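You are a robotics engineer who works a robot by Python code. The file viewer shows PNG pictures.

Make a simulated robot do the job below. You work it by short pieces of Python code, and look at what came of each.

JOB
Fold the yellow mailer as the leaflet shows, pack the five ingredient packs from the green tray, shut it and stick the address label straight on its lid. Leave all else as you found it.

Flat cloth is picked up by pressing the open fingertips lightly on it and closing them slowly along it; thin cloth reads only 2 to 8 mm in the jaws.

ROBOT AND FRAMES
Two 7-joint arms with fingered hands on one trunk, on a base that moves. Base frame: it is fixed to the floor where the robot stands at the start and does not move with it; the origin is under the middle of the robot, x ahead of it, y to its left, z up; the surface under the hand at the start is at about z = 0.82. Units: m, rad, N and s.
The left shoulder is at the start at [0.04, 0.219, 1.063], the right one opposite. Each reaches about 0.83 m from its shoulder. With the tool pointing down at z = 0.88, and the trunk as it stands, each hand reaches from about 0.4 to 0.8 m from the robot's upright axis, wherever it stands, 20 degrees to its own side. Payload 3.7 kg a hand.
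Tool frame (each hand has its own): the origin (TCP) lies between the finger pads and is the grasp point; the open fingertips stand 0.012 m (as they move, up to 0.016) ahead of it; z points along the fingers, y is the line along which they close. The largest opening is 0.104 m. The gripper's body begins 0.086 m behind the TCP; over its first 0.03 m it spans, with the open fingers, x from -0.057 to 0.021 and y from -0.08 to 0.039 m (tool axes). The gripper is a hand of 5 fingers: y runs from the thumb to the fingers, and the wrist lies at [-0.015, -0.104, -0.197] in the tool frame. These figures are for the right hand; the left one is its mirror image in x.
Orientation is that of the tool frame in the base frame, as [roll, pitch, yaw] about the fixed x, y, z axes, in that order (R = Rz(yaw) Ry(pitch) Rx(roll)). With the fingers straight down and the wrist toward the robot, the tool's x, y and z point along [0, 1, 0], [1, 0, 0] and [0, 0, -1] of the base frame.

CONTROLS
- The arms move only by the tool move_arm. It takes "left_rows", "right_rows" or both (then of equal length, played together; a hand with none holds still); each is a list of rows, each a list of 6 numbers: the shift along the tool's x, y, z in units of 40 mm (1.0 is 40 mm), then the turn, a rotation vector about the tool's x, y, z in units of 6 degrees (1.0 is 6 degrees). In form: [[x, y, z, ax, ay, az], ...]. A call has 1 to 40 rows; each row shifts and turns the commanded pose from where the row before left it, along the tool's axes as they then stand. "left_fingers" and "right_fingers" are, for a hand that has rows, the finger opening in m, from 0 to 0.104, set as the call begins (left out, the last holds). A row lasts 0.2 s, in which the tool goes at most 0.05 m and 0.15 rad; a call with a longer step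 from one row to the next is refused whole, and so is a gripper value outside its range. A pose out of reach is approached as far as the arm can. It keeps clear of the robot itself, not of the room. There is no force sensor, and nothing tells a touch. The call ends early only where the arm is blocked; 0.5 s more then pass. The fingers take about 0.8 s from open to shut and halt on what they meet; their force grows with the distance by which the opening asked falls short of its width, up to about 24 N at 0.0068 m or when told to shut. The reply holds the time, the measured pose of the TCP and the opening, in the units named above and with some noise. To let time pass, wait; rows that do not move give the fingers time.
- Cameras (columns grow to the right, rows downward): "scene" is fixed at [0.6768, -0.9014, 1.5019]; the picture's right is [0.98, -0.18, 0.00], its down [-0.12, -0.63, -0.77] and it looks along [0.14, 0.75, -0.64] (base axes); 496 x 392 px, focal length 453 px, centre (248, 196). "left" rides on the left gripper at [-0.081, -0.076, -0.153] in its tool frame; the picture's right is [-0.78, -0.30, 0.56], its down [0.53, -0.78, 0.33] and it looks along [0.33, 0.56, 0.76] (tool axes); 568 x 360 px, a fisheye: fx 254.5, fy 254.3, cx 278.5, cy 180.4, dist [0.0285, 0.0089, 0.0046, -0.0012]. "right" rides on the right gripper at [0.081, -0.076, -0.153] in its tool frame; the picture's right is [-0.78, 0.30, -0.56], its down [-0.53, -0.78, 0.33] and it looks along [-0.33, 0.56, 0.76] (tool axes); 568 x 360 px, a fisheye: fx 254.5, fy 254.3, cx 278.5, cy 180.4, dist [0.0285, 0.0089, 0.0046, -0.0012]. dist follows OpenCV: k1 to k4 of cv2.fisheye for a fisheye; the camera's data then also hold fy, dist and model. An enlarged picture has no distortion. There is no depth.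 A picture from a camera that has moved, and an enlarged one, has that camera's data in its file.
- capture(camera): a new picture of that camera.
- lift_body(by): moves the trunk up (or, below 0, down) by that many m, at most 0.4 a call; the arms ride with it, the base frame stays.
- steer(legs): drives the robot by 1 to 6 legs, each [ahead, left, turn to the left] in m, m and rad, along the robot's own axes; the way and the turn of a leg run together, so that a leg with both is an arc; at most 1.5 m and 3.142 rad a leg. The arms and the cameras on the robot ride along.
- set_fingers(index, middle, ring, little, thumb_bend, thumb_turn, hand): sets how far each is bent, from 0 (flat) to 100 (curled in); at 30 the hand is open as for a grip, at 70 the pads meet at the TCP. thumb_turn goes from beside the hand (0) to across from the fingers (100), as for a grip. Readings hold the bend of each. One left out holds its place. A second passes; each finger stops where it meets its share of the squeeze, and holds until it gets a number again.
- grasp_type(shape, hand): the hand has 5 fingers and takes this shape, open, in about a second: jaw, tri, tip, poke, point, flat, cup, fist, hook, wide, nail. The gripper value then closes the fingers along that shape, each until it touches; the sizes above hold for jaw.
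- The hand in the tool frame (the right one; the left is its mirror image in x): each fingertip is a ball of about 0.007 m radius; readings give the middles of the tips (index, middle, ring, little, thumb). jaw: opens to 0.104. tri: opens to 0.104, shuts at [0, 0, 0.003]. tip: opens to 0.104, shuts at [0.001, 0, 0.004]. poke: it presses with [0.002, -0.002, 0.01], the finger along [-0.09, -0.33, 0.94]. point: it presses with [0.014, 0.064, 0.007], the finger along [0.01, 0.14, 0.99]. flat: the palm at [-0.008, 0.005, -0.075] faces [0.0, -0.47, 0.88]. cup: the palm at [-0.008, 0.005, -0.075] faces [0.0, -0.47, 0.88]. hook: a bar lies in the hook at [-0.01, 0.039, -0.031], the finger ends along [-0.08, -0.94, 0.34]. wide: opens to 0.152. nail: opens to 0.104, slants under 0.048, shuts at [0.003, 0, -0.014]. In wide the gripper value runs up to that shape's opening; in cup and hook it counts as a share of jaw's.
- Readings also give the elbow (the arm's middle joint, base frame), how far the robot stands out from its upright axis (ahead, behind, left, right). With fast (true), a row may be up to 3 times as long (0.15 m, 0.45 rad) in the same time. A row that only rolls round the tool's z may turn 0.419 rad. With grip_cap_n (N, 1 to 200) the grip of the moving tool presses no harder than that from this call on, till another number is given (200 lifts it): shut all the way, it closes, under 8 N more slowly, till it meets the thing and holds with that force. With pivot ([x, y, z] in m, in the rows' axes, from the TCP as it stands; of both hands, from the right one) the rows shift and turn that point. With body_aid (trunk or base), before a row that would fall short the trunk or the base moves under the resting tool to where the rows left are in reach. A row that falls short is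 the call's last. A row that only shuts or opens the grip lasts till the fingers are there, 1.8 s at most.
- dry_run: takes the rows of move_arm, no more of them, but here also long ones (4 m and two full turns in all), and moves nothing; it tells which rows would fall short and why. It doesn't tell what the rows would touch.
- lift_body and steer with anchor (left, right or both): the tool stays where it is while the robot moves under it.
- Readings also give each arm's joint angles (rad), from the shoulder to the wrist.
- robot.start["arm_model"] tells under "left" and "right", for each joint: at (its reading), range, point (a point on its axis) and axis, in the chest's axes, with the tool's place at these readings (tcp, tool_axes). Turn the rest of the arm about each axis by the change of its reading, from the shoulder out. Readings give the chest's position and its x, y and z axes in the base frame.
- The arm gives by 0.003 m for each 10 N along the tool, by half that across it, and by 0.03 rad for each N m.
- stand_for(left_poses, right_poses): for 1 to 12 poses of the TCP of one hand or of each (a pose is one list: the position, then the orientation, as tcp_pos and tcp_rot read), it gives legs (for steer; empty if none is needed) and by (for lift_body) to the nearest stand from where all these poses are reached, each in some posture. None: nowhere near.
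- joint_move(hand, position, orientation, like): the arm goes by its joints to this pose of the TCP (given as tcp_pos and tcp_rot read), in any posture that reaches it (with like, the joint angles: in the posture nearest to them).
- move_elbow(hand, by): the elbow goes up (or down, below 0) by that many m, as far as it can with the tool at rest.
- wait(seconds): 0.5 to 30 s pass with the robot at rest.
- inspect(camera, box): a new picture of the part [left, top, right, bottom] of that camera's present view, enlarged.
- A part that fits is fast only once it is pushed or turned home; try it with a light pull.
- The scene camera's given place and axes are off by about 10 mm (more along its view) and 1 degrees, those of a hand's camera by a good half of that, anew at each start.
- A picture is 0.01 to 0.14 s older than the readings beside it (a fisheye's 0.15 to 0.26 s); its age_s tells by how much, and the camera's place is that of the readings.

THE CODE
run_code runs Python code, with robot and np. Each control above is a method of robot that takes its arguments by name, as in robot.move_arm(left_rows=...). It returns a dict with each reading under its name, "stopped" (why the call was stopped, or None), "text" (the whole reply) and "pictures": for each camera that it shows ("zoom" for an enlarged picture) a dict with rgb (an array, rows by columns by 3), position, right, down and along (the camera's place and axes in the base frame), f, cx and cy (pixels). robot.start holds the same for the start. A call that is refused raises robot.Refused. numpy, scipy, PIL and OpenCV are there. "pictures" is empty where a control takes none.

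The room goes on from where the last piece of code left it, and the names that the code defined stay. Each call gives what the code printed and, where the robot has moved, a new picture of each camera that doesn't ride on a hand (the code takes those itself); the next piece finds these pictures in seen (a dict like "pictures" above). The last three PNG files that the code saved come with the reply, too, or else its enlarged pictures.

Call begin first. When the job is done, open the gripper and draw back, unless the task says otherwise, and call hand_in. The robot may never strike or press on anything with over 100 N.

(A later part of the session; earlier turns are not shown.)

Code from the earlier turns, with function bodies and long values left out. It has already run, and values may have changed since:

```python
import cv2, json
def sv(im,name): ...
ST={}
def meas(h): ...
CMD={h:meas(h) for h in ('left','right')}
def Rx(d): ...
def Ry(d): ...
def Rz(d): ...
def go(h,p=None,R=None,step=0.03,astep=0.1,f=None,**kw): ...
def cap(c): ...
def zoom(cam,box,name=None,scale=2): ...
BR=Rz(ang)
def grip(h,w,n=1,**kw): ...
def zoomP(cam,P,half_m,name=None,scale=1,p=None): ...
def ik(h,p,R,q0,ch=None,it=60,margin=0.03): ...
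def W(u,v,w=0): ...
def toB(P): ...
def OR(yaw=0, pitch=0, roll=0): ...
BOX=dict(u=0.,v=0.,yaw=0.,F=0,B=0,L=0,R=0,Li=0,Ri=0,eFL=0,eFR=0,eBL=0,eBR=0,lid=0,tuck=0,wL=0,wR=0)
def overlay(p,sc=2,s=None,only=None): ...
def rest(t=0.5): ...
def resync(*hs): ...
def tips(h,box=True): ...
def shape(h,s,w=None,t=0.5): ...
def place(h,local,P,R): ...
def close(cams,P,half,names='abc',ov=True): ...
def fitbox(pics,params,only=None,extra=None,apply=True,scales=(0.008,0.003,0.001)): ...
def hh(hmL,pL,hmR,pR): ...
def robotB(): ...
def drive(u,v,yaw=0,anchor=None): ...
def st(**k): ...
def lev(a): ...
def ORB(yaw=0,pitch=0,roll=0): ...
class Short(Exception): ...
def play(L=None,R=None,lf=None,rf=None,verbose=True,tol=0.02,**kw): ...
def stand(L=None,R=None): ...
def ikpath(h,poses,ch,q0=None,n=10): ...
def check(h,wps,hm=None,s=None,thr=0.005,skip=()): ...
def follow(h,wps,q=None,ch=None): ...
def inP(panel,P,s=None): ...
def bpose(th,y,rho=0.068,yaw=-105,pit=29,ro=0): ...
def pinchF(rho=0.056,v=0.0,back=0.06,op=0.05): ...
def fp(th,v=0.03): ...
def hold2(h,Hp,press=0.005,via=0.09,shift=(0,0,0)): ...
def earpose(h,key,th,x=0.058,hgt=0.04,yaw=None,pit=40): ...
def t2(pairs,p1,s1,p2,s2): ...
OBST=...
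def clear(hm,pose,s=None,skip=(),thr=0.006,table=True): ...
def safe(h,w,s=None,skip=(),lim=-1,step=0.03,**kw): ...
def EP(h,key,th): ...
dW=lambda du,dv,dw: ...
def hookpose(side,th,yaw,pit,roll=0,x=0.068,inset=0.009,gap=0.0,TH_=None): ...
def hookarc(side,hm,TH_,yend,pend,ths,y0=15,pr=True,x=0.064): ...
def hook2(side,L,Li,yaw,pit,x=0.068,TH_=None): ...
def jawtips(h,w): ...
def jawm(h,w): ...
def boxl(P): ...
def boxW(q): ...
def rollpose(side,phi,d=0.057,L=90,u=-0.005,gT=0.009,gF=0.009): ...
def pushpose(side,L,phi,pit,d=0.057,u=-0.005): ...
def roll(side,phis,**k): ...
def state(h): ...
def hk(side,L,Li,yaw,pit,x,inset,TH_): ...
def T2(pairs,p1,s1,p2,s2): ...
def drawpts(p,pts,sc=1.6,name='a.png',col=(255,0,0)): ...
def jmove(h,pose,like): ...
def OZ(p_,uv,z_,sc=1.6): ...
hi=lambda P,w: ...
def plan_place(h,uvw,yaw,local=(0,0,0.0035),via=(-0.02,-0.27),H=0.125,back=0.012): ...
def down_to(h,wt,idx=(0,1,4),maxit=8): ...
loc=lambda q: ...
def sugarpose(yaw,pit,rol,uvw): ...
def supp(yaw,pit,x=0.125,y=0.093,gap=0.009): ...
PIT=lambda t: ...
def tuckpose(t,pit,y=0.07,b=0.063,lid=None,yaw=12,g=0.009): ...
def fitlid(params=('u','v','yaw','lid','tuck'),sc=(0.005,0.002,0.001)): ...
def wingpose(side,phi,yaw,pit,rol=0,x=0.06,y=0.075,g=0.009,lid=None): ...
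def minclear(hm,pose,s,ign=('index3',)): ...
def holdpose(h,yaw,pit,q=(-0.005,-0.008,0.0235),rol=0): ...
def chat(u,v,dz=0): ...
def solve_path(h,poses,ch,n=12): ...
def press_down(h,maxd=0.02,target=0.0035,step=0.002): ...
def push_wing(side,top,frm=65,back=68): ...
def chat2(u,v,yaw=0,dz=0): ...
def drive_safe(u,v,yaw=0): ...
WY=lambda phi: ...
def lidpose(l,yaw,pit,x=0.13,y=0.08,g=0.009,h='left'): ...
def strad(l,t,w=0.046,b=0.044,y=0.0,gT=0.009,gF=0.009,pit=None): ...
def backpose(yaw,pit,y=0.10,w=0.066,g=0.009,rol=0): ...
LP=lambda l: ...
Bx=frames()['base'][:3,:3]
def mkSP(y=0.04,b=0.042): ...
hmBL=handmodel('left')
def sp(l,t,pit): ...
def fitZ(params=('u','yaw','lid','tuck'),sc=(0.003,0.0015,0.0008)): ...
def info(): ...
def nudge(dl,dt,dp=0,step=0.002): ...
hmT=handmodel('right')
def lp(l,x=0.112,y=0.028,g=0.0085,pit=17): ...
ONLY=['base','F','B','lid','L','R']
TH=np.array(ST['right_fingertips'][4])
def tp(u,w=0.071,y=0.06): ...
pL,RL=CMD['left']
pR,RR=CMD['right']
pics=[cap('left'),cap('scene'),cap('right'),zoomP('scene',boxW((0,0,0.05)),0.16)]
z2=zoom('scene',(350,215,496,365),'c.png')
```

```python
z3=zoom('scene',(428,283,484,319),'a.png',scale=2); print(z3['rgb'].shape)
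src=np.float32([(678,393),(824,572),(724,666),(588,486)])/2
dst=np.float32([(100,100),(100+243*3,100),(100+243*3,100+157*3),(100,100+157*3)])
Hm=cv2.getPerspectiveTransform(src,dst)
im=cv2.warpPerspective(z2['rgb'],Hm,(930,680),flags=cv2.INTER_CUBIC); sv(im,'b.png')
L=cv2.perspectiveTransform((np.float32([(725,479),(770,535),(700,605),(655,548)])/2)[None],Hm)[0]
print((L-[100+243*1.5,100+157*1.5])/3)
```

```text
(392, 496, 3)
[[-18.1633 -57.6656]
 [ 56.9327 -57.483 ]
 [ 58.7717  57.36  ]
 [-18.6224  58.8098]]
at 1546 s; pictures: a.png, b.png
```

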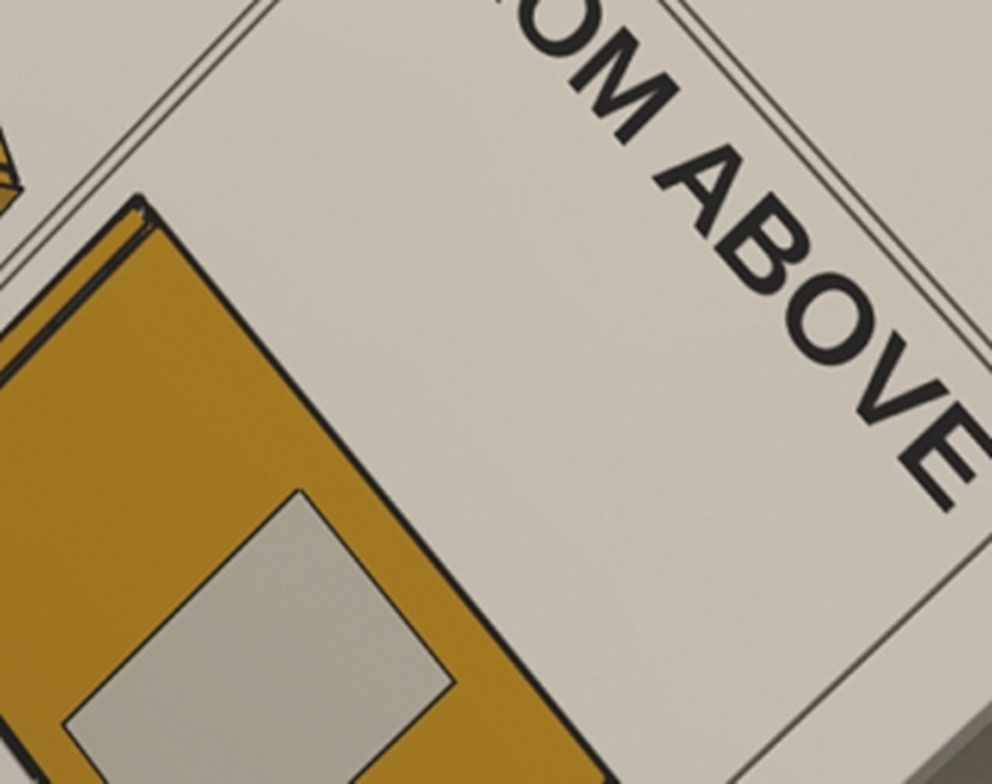

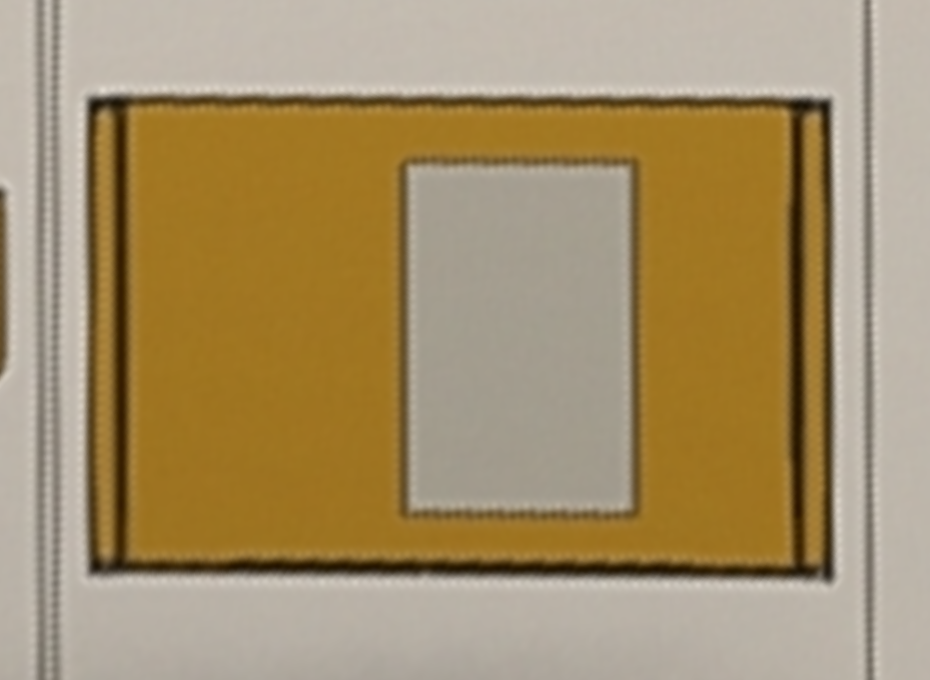

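```python
print(OBST)
def FR(yaw,tilt,roll=0):
    # thumb on top; tool z along +u, tilted down by tilt
    return BR@Rz(yaw)@Ry(tilt)@Rx(roll)@np.array([[0,0,1],[-1,0,0],[0,-1,0]],float)
print(np.linalg.det(FR(0,0)),(BR.T@FR(0,14)).round(2))
hm0=jawm('right',0.0005); hm3=jawm('right',0.03)
S,N=hm0
for nm in ('index3','index2','index1','middle3','middle2','ring2','little3','little2','thumb3','thumb2'): print(nm,S[N==nm][0].round(4),S[N==nm][-1].round(4))
BOX.update(wL=90,wR=90)
for th in (10,12,14,16,20):
    R=FR(BOX['yaw'],th); far=boxW((0.057,-0.02,0.0835)); P=far-R[:,2]*(0.114-0.0055)
    print(th,boxl(P).round(4),clear(hm0,(P,R),thr=0.006))
PK=(W(0.143,-0.568,0.078),FR(4,0))
print(clear(hm3,PK,thr=0.02))
for uv in [(-0.55,-0.35,0,0),(-0.55,-0.42,0,0),(-0.52,-0.35,0,0)]:
    b=solve_path('right',[(PK[0]-PK[1][:,2]*0.08,PK[1]),PK,(PK[0]+[0,0,0.08],PK[1])],chat2(*uv),12); print(uv,b[:3])
```

```text
{'tray': ((-0.16, -0.69, -0.01), (0.28, -0.305, 0.0)), 'holder': ((0.166, -0.635, -0.01), (0.3, -0.498, 0.079)), 'leaflet': ((0.31, -0.7, -0.01), (0.6, -0.2, 0.3)), 'label': ((0.135, -0.608, 0.073), (0.26, -0.519, 0.082))}
0.9999999999999998 [[ 0.   -0.24  0.97]
 [-1.    0.    0.  ]
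 [ 0.   -0.97 -0.24]]
index3 [ 0.0067  0.0203 -0.0081  0.007 ] [0.006  0.0113 0.0039 0.007 ]
index2 [ 0.0079  0.0303 -0.0321  0.0078] [ 0.0067  0.0203 -0.0081  0.0078]
index1 [ 0.01    0.03   -0.077   0.0085] [ 0.0079  0.0303 -0.0321  0.0085]
middle3 [-0.0108  0.0244 -0.0041  0.007 ] [-0.0108  0.011   0.0046  0.007 ]
middle2 [-0.0109  0.0398 -0.0287  0.0078] [-0.0108  0.0244 -0.0041  0.0078]
ring2 [-0.0278  0.0356 -0.0327  0.0078] [-0.0271  0.0229 -0.0088  0.0078]
little3 [-0.0433  0.0205 -0.0241  0.007 ] [-0.0431  0.014  -0.0117  0.007 ]
little2 [-0.0435  0.0256 -0.0444  0.0078] [-0.0433  0.0205 -0.0241  0.0078]
thumb3 [ 0.0073 -0.0168 -0.0146  0.008 ] [-0.0002 -0.0117  0.0032  0.008 ]
thumb2 [ 0.0123 -0.0233 -0.0486  0.009 ] [ 0.0073 -0.0168 -0.0146  0.009 ]
10 [-0.0499 -0.02    0.1023] {'middle2-F': -7.3, 'middle1-F': -2.0, 'little2-F': -4.5, 'ring2-F': -8.4, 'little3-F': -3.7, 'index1-F': -0.3, 'index2-F': -7.9, 'ring1-F': 1.2, 'middle2-lid': -8.5, 'middle1-lid': 4.0, 'ring3-lid': -5.8, 'little2-lid': -1.2, 'ring2-lid': -8.1, 'middle3-lid': -7.7, 'little3-lid': -0.4, 'index1-lid': 0.4, 'index2-lid': -7.2, 'index3-lid': -3.4, 'ring1-lid': 3.3, 'middle2-tuck': -7.2, 'middle1-tuck': -2.1, 'little2-tuck': -0.2, 'ring2-tuck': -8.6, 'little3-tuck': 0.6, 'index1-tuck': -0.5, 'index2-tuck': -5.9, 'ring1-tuck': 1.0}
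12 [-0.0491 -0.02    0.1061] {'middle2-F': -7.7, 'middle1-F': -1.6, 'little2-F': 0.2, 'ring2-F': -8.2, 'little3-F': 1.0, 'index1-F': -0.2, 'index2-F': -5.7, 'ring1-F': 1.5, 'middle2-lid': -8.1, 'middle1-lid': 0.9, 'ring3-lid': -1.6, 'little2-lid': 3.4, 'ring2-lid': -6.1, 'middle3-lid': -4.3, 'little3-lid': 4.2, 'index1-lid': 1.4, 'index2-lid': -2.5, 'index3-lid': 0.7, 'ring1-lid': 2.2, 'middle2-tuck': -7.4, 'middle1-tuck': -1.7, 'little2-tuck': 4.5, 'ring2-tuck': -5.5, 'little3-tuck': 5.3, 'index1-tuck': 1.0, 'index2-tuck': -1.4, 'ring1-tuck': 1.2}
14 [-0.0483 -0.02    0.1097] {'middle2-F': -7.8, 'middle1-F': -1.3, 'little2-F': 4.9, 'ring2-F': -5.0, 'little3-F': 5.7, 'index1-F': 1.5, 'index2-F': -1.1, 'ring1-F': 1.6, 'middle2-lid': -6.5, 'middle1-lid': -0.5, 'ring3-lid': 2.5, 'ring2-lid': -1.7, 'middle3-lid': -0.2, 'index1-lid': 4.1, 'index2-lid': 2.1, 'index3-lid': 4.9, 'ring1-lid': 3.1, 'middle2-tuck': -5.3, 'middle1-tuck': -1.5, 'ring2-tuck': -0.8, 'index1-tuck': 4.2, 'index2-tuck': 3.0, 'ring1-tuck': 2.6}
16 [-0.0473 -0.02    0.1134] {'middle2-F': -5.0, 'middle1-F': -1.1, 'ring2-F': -0.3, 'index1-F': 4.8, 'index2-F': 3.5, 'ring1-F': 3.1, 'middle1-lid': 0.5, 'middle2-lid': -1.9, 'ring2-lid': 3.0, 'middle3-lid': 3.8, 'ring1-lid': 5.6, 'middle1-tuck': 0.2, 'ring1-tuck': 5.5, 'middle2-tuck': -1.3, 'ring2-tuck': 3.9}
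20 [-0.045  -0.02    0.1206] {'middle1-F': 4.1, 'middle2-F': 3.6}
{'middle3-holder': 12.9, 'ring3-holder': 16.8, 'index3-holder': 11.8, 'ring3-label': 10.6, 'middle3-label': 10.3, 'thumb2-label': 14.1, 'thumb3-label': 10.9, 'little3-label': 13.9, 'index2-label': 18.5, 'index3-label': 10.6}
(-0.55, -0.35, 0, 0) [(np.float64(0.82), array([ 0.85,  0.8 , -1.3 ,  1.7 ,  0.18, -0.85, -1.91]), array([ 1.11,  0.7 , -1.31,  1.49,  0.48, -0.85, -2.14])), (np.float64(0.68), array([ 1.24,  0.8 , -1.84,  1.7 ,  0.14, -0.8 , -1.52]), array([ 1.48,  0.69, -1.89,  1.49,  0.52, -0.7 , -1.75])), (np.float64(0.57), array([ 0.55,  0.68, -0.85,  1.7 ,  0.18, -0.89, -2.26]), array([ 0.84,  0.59, -0.87,  1.49,  0.4 , -0.96, -2.43]))]
(-0.55, -0.42, 0, 0) [(np.float64(0.84), array([ 0.93,  0.65, -1.42,  1.68,  0.13, -0.98, -1.8 ]), array([ 1.16,  0.55, -1.4 ,  1.47,  0.42, -0.95, -2.  ])), (np.float64(0.05), array([ 0.25, -0.36,  0.15,  1.68, -0.15, -0.97,  2.84]), array([ 0.58, -0.34,  0.19,  1.47, -0.22, -1.08,  2.91])), (np.float64(0.05), array([ 0.25, -0.36,  0.15,  1.68, -0.15, -0.97,  2.84]), array([ 0.58, -0.34,  0.19,  1.47, -0.22, -1.08,  2.91]))]
(-0.52, -0.35, 0, 0) [(np.float64(0.59), array([ 0.45,  0.72, -0.81,  1.81,  0.14, -0.93, -2.24]), array([ 0.76,  0.63, -0.82,  1.64,  0.37, -1.02, -2.41])), (np.float64(0.59), array([ 0.45,  0.71, -0.8 ,  1.81,  0.14, -0.94, -2.25]), array([ 0.75,  0.62, -0.81,  1.64,  0.36, -1.03, -2.41])), (np.float64(0.33), array([ 0.27,  0.51, -0.48,  1.81,  0.14, -0.97, -2.57]), array([ 0.59,  0.45, -0.5 ,  1.64,  0.28, -1.1 , -2.67]))]
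at 1546 s; pictures: none, as the robot has not moved
```

```python
drive_safe(-0.78,0.20,-11)
drive(-0.78,0.20,0)
print(tips('left')[1],tips('right')[1])
drive_safe(-0.78,-0.38,0)
shape('right','jaw',0.03)
ST_=(-0.55,-0.38); dS=W(*ST_)-W(*robotB()); ch=chat(*ST_)
preR=(PK[0]-PK[1][:,2]*0.07+[0,0,0.02],PK[1])
qR,eR=ik('right',*preR,[0.85,0.8,-1.3,1.7,0.18,-0.85,-1.91],ch); print(qR.round(2),eR,toB(preR[0]-dS),toB(CMD['right'][0]))
preL=(W(0.06,-0.36,0.10),OR(-50,45)); qL,eL=ik('left',*preL,ST['left_joint angles'],ch,it=200); print(qL.round(2),eL,toB(preL[0]-dS),toB(CMD['left'][0]),clear(hmBL,preL,thr=0.03),hh(hmBL,preL,hm3,PK))
```

```text
drive None [-0.7778  0.202 ] -11.022241599783811
drive None [-0.7843  0.2022] -0.19333927181125166
[-0.2107  0.3573  0.1966] [-0.2518  0.1276  0.2065]
drive None [-0.7789 -0.3928] -0.13604349229816926
[ 0.89  0.73 -1.3   1.71  0.2  -0.94 -1.93] 8.924756067206041e-06 [-0.1557 -0.5858  0.098 ] [-0.2775 -0.4615  0.2014]
[ 0.68  0.48 -0.87  1.37  1.88 -0.28 -1.11] 7.523259153903095e-05 [-0.1689 -0.3729  0.1   ] [-0.2518 -0.214   0.1918] {} (133, 'index3', 'palm')
at 1560 s; pictures: scene
```

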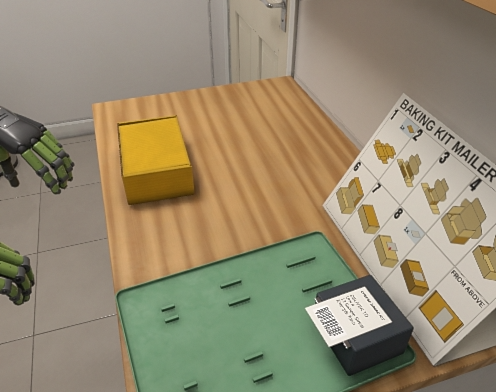

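```python
hiR=(preR[0]-dS+dW(-0.04,0,0.10),preR[1]); q,e=ik('right',*hiR,qR); print(q.round(2),e)
jmove('right',hiR,q)
safe('right',[(preR[0]-dS,preR[1])])
safe('left',[(preL[0]-dS+[0,0,0.02],preL[1])])
drive_safe(*ST_,0); rest(0.5); resync()
print(tips('right').round(4))
LC=W(0.19,-0.565,0.078)
Z={c:zoomP(c,LC,0.09,n+'.png',2) for c,n in zip(('scene','left','right'),'abc')}
```

```text
[ 1.02  0.85 -1.24  2.03  0.38 -1.19 -1.97] 3.2830325082580007e-06
None [1.025, 0.848, -1.241, 2.037, 0.386, -1.206, -1.967]
right pos [ 0.5728 -0.5607  0.9223] err mm [2.1 2.  1.5] rot err deg [-0.1 -0.2  0.1] w 0.0293
left pos [ 0.5339 -0.3537  0.9437] err mm [-0.1 -1.1  0.9] rot err deg [-0.2  0.   0.3] w 0.0919
drive None [-0.5446 -0.3768] -0.19333927181125166
[[ 0.0785 -0.579   0.0779]
 [ 0.0777 -0.5616  0.0777]
 [ 0.0728 -0.5459  0.0768]
 [ 0.0596 -0.5316  0.075 ]
 [ 0.0771 -0.5729  0.1232]]
at 1574 s; pictures: scene, a.png, b.png, c.png
```

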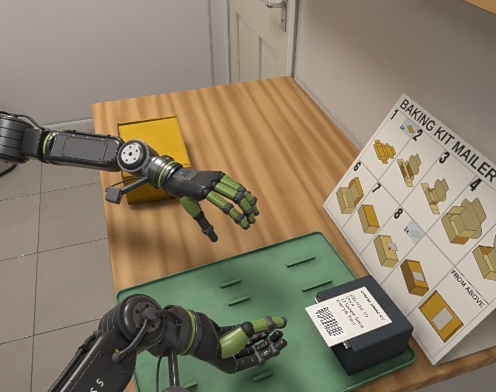

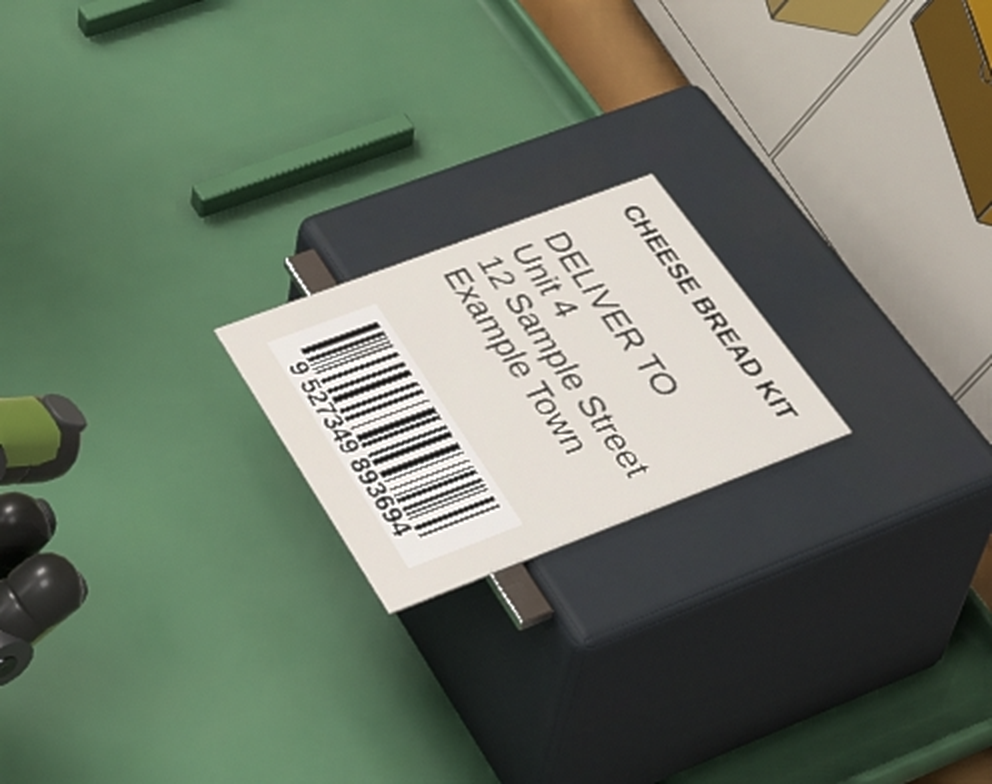

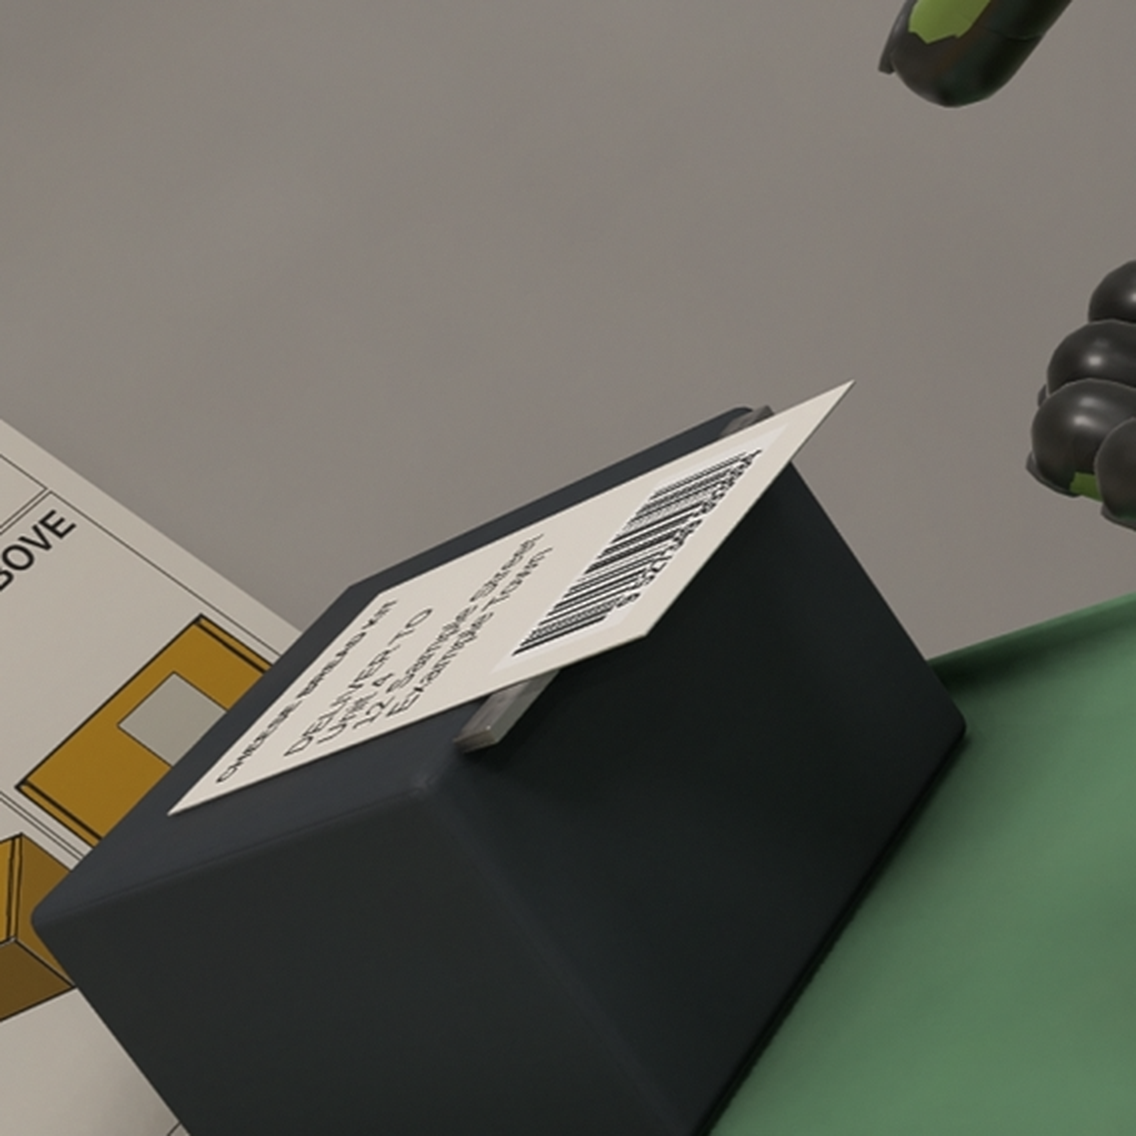

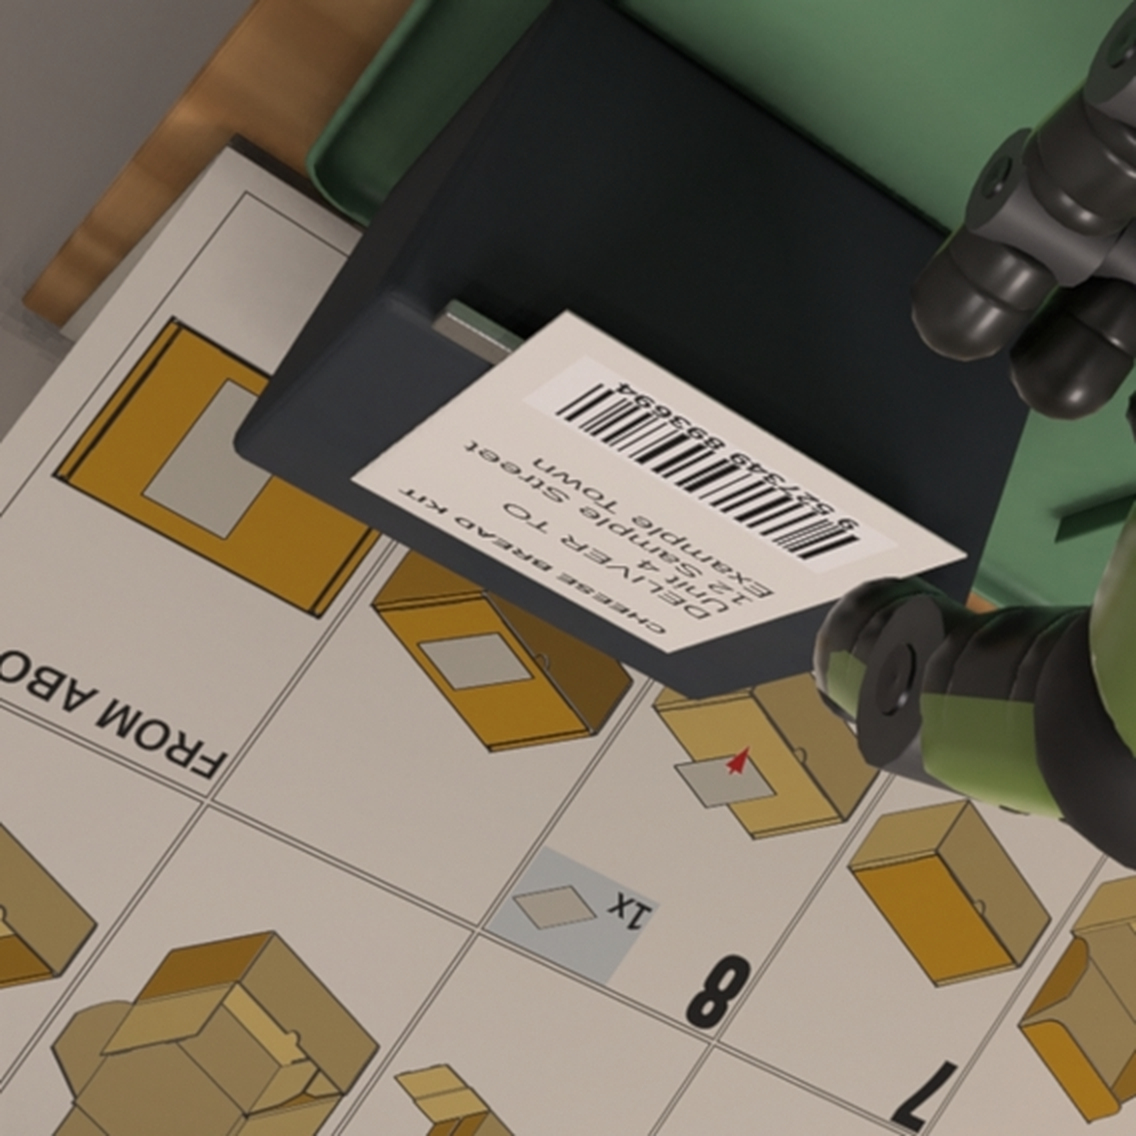

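```python
def ray(p,uv,sc=2):
    d=p['along']+np.array(p['right'])*((uv[0]/sc-p['cx'])/p['f'])+np.array(p['down'])*((uv[1]/sc-p['cy'])/p['f']); return np.array(p['position']),d/np.linalg.norm(d)
def tri(obs):
    A=np.zeros((3,3)); b=np.zeros(3)
    for o,d in obs: M=np.eye(3)-np.outer(d,d); A+=M; b+=M@o
    X=np.linalg.solve(A,b); return X,[round(float(np.linalg.norm(np.cross(X-o,d)))*1000,1) for o,d in obs]
CO={'scene':[(214,330),(391,613),(852,432),(652,174)],'left':[(646,636),(855,380),(382,591),(167,814)],'right':[(968,555),(567,311),(352,480),(667,652)]}
LB=[]
for i in range(4):
    X,r=tri([ray(Z[c],CO[c][i]) for c in CO]); LB.append(X); X2,r2=tri([ray(Z[c],CO[c][i]) for c in ('left','right')]); print(toB(X).round(4),r,toB(X2).round(4),r2)
LB=np.array(LB); print([round(float(np.linalg.norm(LB[i]-LB[(i+1)%4])),4) for i in range(4)])
d=toB(LB[2]+LB[3]-LB[0]-LB[1]+LB[0])-toB(LB[0]); print(np.degrees(np.arctan2(d[1],d[0])))
X,r=tri([ray(Z['scene'],(520,622)),ray(Z['right'],(446,310))]); print('bar',toB(X).round(4),r)
```

```text
[ 0.1381 -0.5285  0.0753] [0.9, 1.5, 2.2] [ 0.1373 -0.5286  0.0753] [1.8, 1.8]
[ 0.1443 -0.6047  0.0755] [1.0, 1.6, 2.3] [ 0.1434 -0.6047  0.0756] [1.8, 1.8]
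[ 0.2576 -0.5958  0.0762] [1.1, 1.8, 2.5] [ 0.2557 -0.5955  0.0763] [1.9, 1.9]
[ 0.2521 -0.5198  0.0759] [0.8, 1.8, 2.4] [ 0.2511 -0.5199  0.0759] [2.0, 2.0]
[0.0765, 0.1136, 0.0762, 0.1143]
4.427333820424366
bar [ 0.1711 -0.6133  0.0717] [1.0, 1.0]
at 1574 s; pictures: none, as the robot has not moved
```

```python
NE=(LB[0]+LB[1])/2; Rk=FR(4.4,0); PK=(NE+Rk[:,2]*0.0085,Rk)
OBST['label']=((0.1381,-0.606,0.0745),(0.258,-0.519,0.0765))
go('right',PK[0]-Rk[:,2]*0.045,Rk,step=0.01,verbose=False); rest(0.5)
grip('right',0.018,2); rest(0.5)
go('right',PK[0]-Rk[:,2]*0.02,Rk,step=0.008,verbose=False); rest(0.5); print(tips('right').round(4))
go('right',*PK,step=0.004); rest(0.5); print(tips('right').round(4))
Z={c:zoomP(c,PK[0],0.045,n+'.png',2) for c,n in zip(('scene','left','right'),'abc')}
```

```text
[[ 0.1354 -0.5722  0.0578]
 [ 0.1338 -0.5548  0.0565]
 [ 0.1298 -0.5391  0.0562]
 [ 0.1154 -0.5237  0.0545]
 [ 0.1331 -0.5653  0.0907]]
right pos [ 0.8721 -0.5078  0.8974] err mm [ 0.   1.2 -0.8] rot err deg [-0.1 -0.1 -0.1] w 0.0209
[[ 0.1539 -0.5707  0.0588]
 [ 0.1523 -0.5533  0.0575]
 [ 0.1484 -0.5377  0.0572]
 [ 0.134  -0.5222  0.0555]
 [ 0.1516 -0.5638  0.0917]]
at 1582 s; pictures: scene, a.png, b.png, c.png
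```

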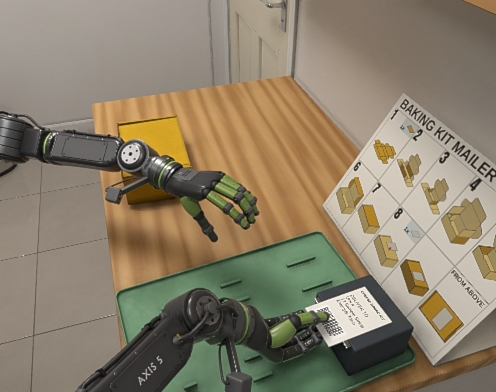

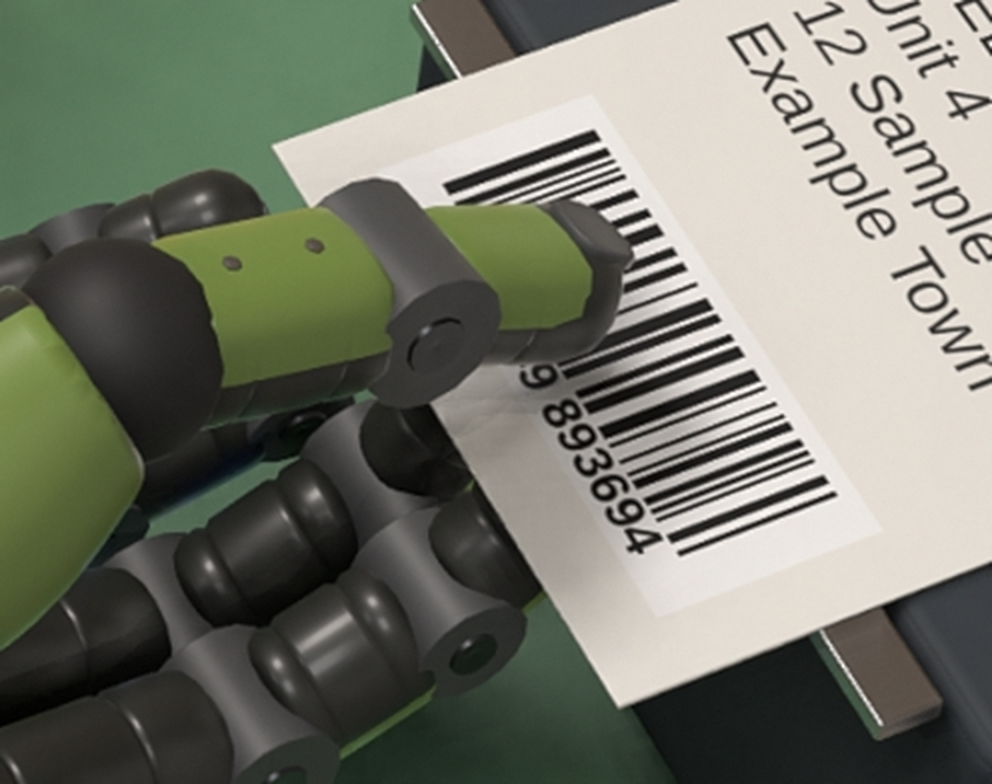

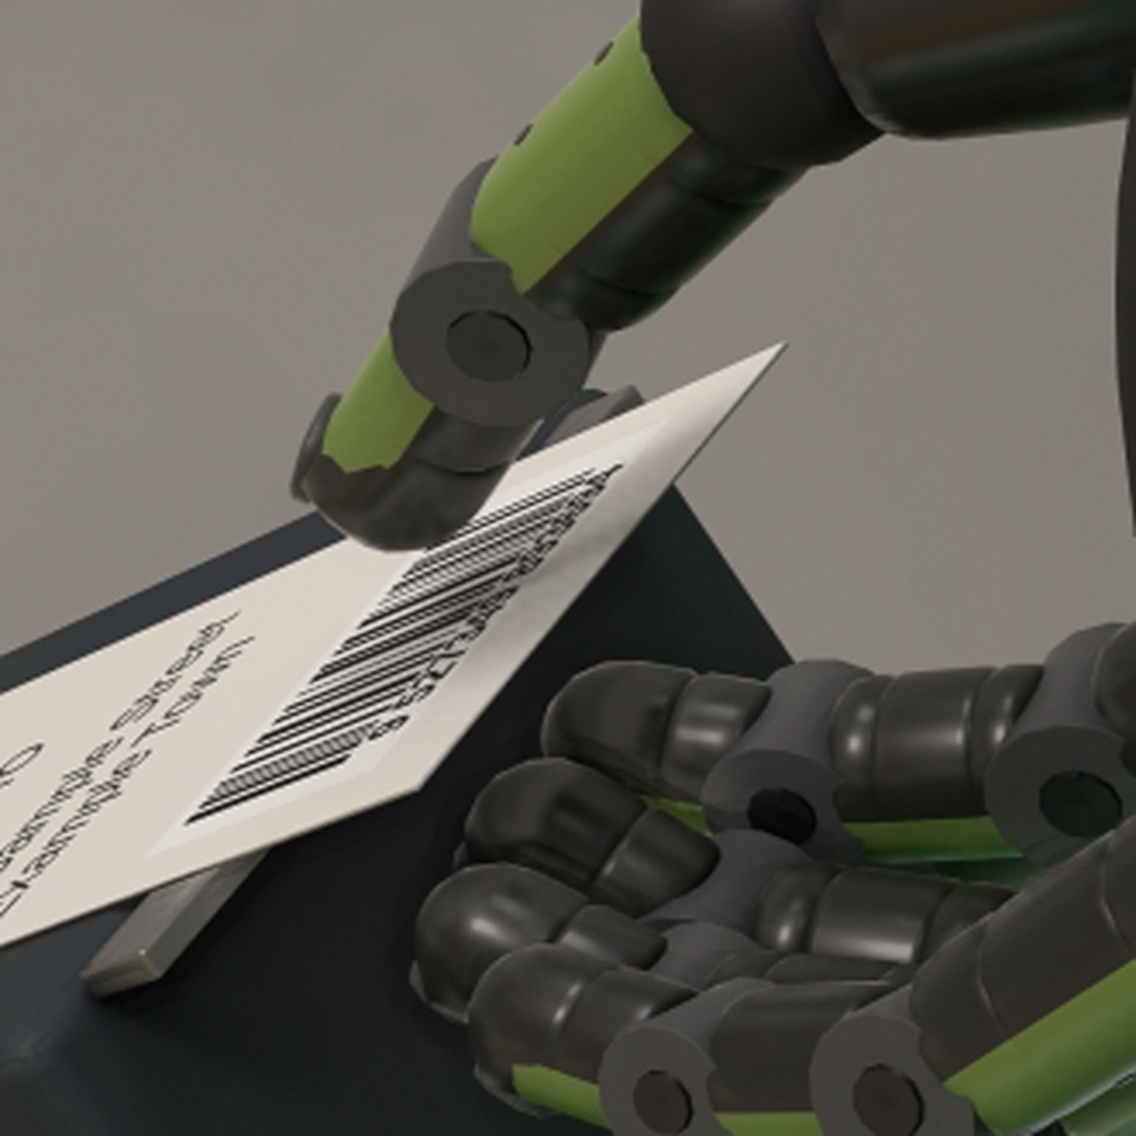

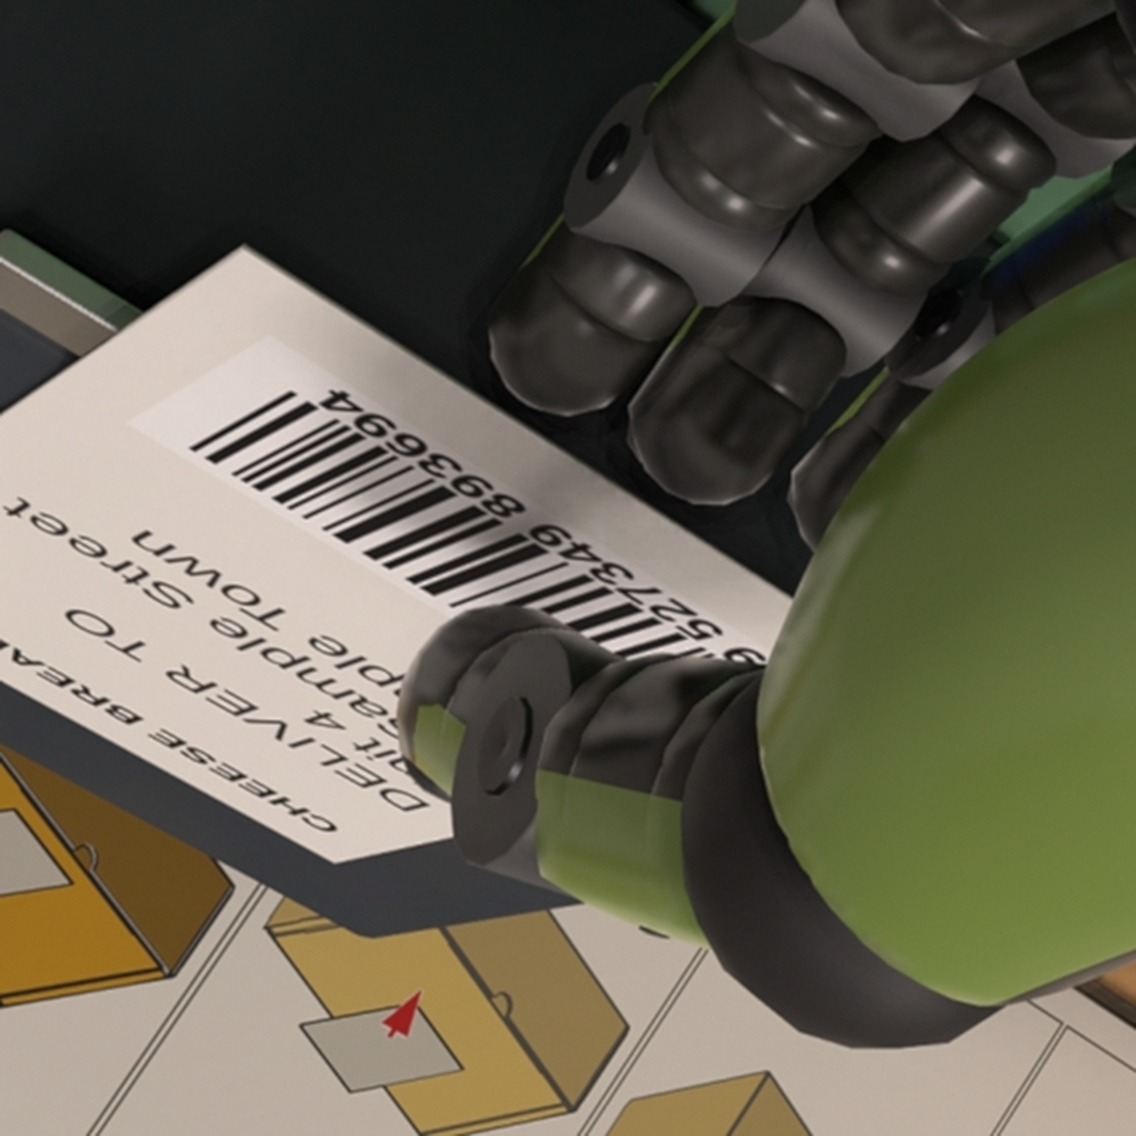

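```python
grip('right',0.0,2,grip_cap_n=7); rest(1.0)
print(np.round(ST['right_fingertips'],4)); state('right')
Z={c:zoomP(c,LC,0.09,n+'.png',2) for c,n in zip(('scene','left','right'),'abc')}
```

```text
[[ 0.006   0.0026  0.0041]
 [-0.0117  0.0034  0.0029]
 [-0.0273  0.0008  0.0004]
 [-0.0423  0.0019 -0.0111]
 [-0.0006 -0.009   0.0037]]
w 0.0001 err [-0.3  1.2 -0.6] thumb [ 0.2085 -0.5824  0.0838] mid [ 0.2064 -0.5715  0.0714]
at 1584 s; pictures: scene, a.png, b.png, c.png
```

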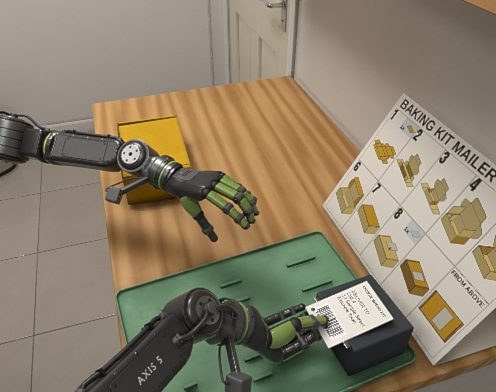

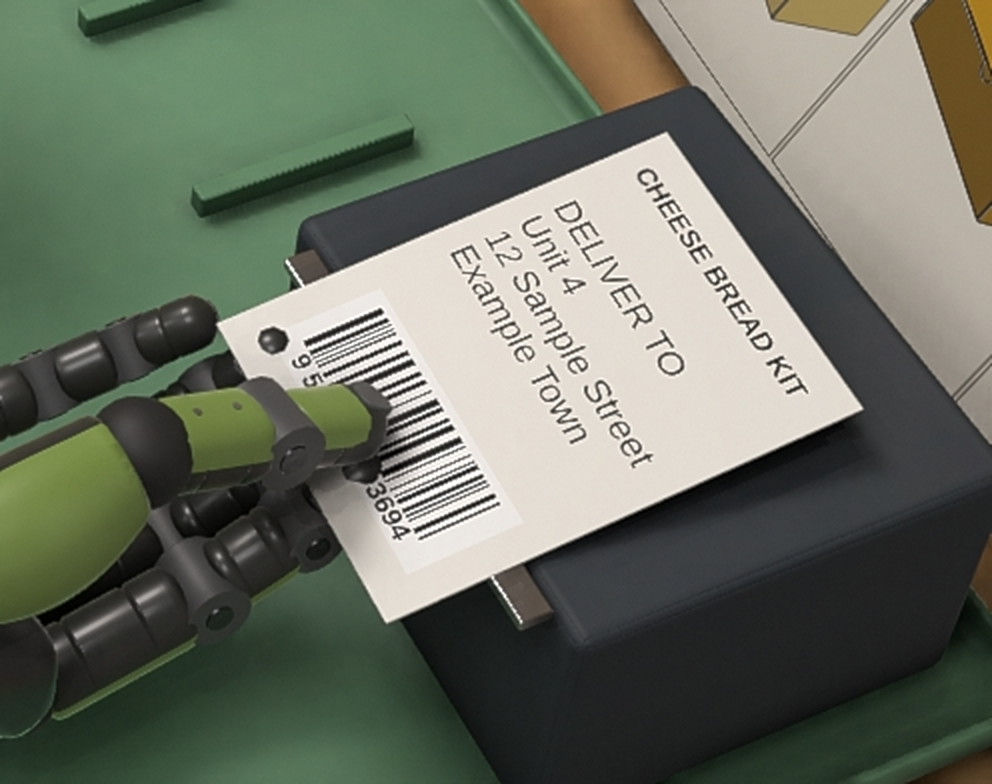

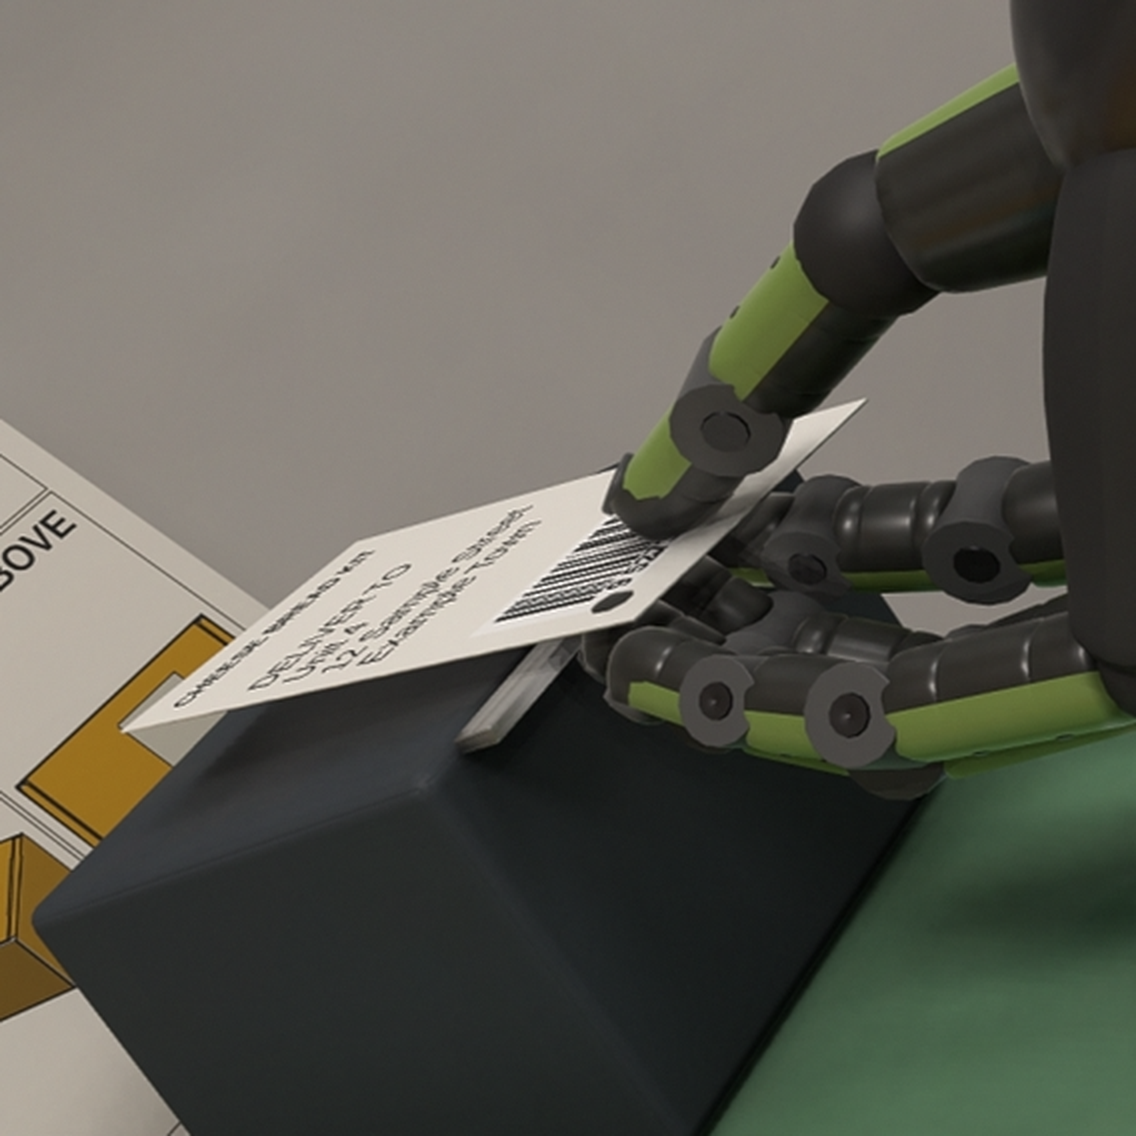

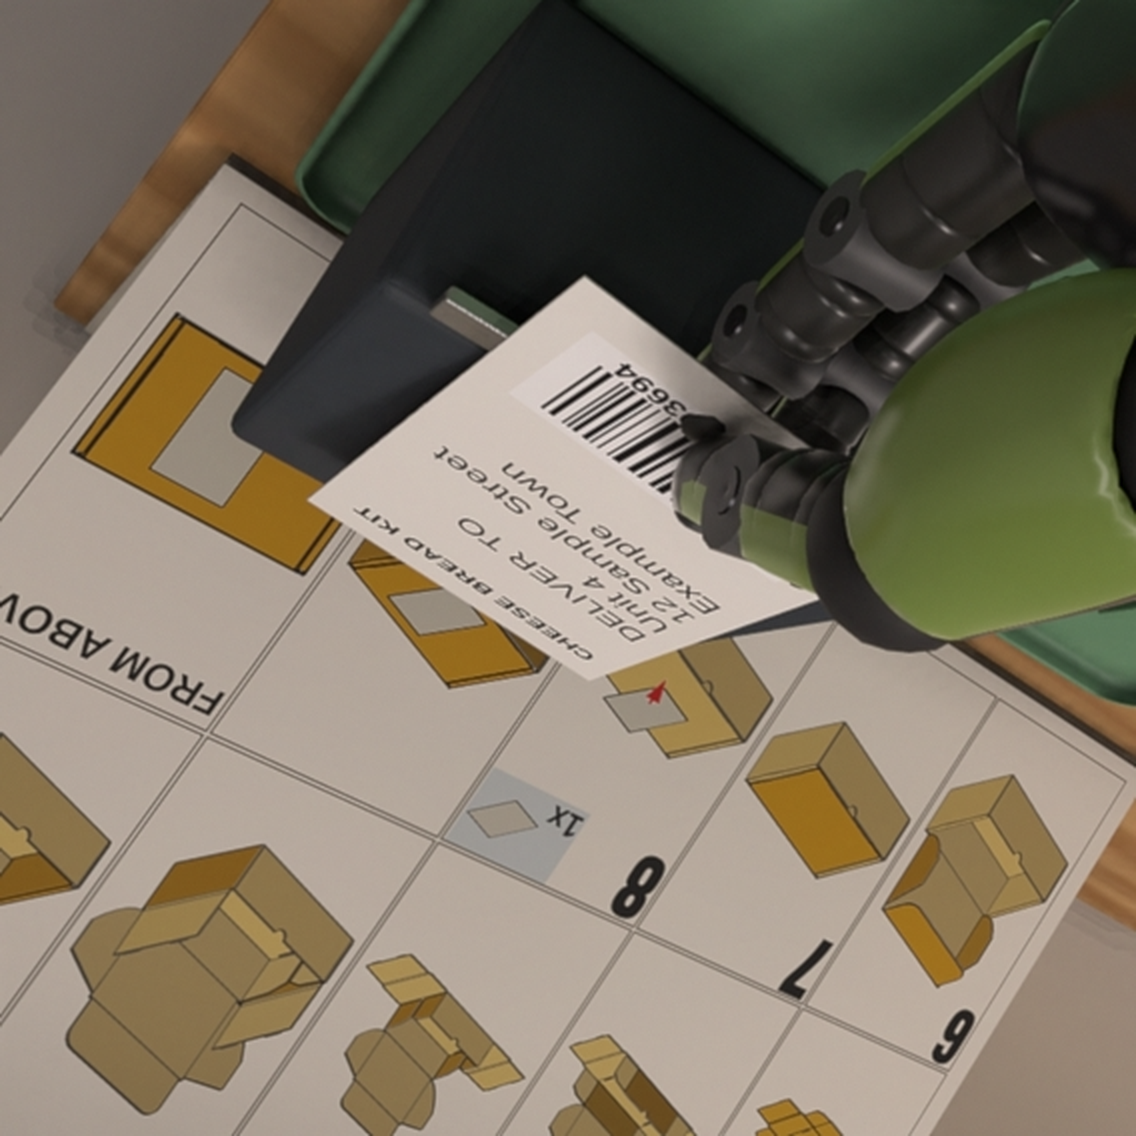

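```python
P,R=CMD['right']
go('right',P+[0,0,0.012],step=0.003,verbose=False)
go('right',P+dW(-0.03,0,0.045),step=0.008,verbose=False); rest(1.0)
print(np.round(ST['right_fingertips'],4))
LC2=CMD['right'][0]+R[:,2]*0.048
Z={c:zoomP(c,LC2,0.085,n+'.png',2) for c,n in zip(('scene','left','right'),'abc')}; PM=meas('right')
```

```text
[[ 0.0062  0.004   0.0039]
 [-0.0117  0.0034  0.0029]
 [-0.0284  0.     -0.0008]
 [-0.0423  0.0019 -0.0111]
 [ 0.0001 -0.0076  0.003 ]]
at 1588 s; pictures: scene, a.png, b.png, c.png
```

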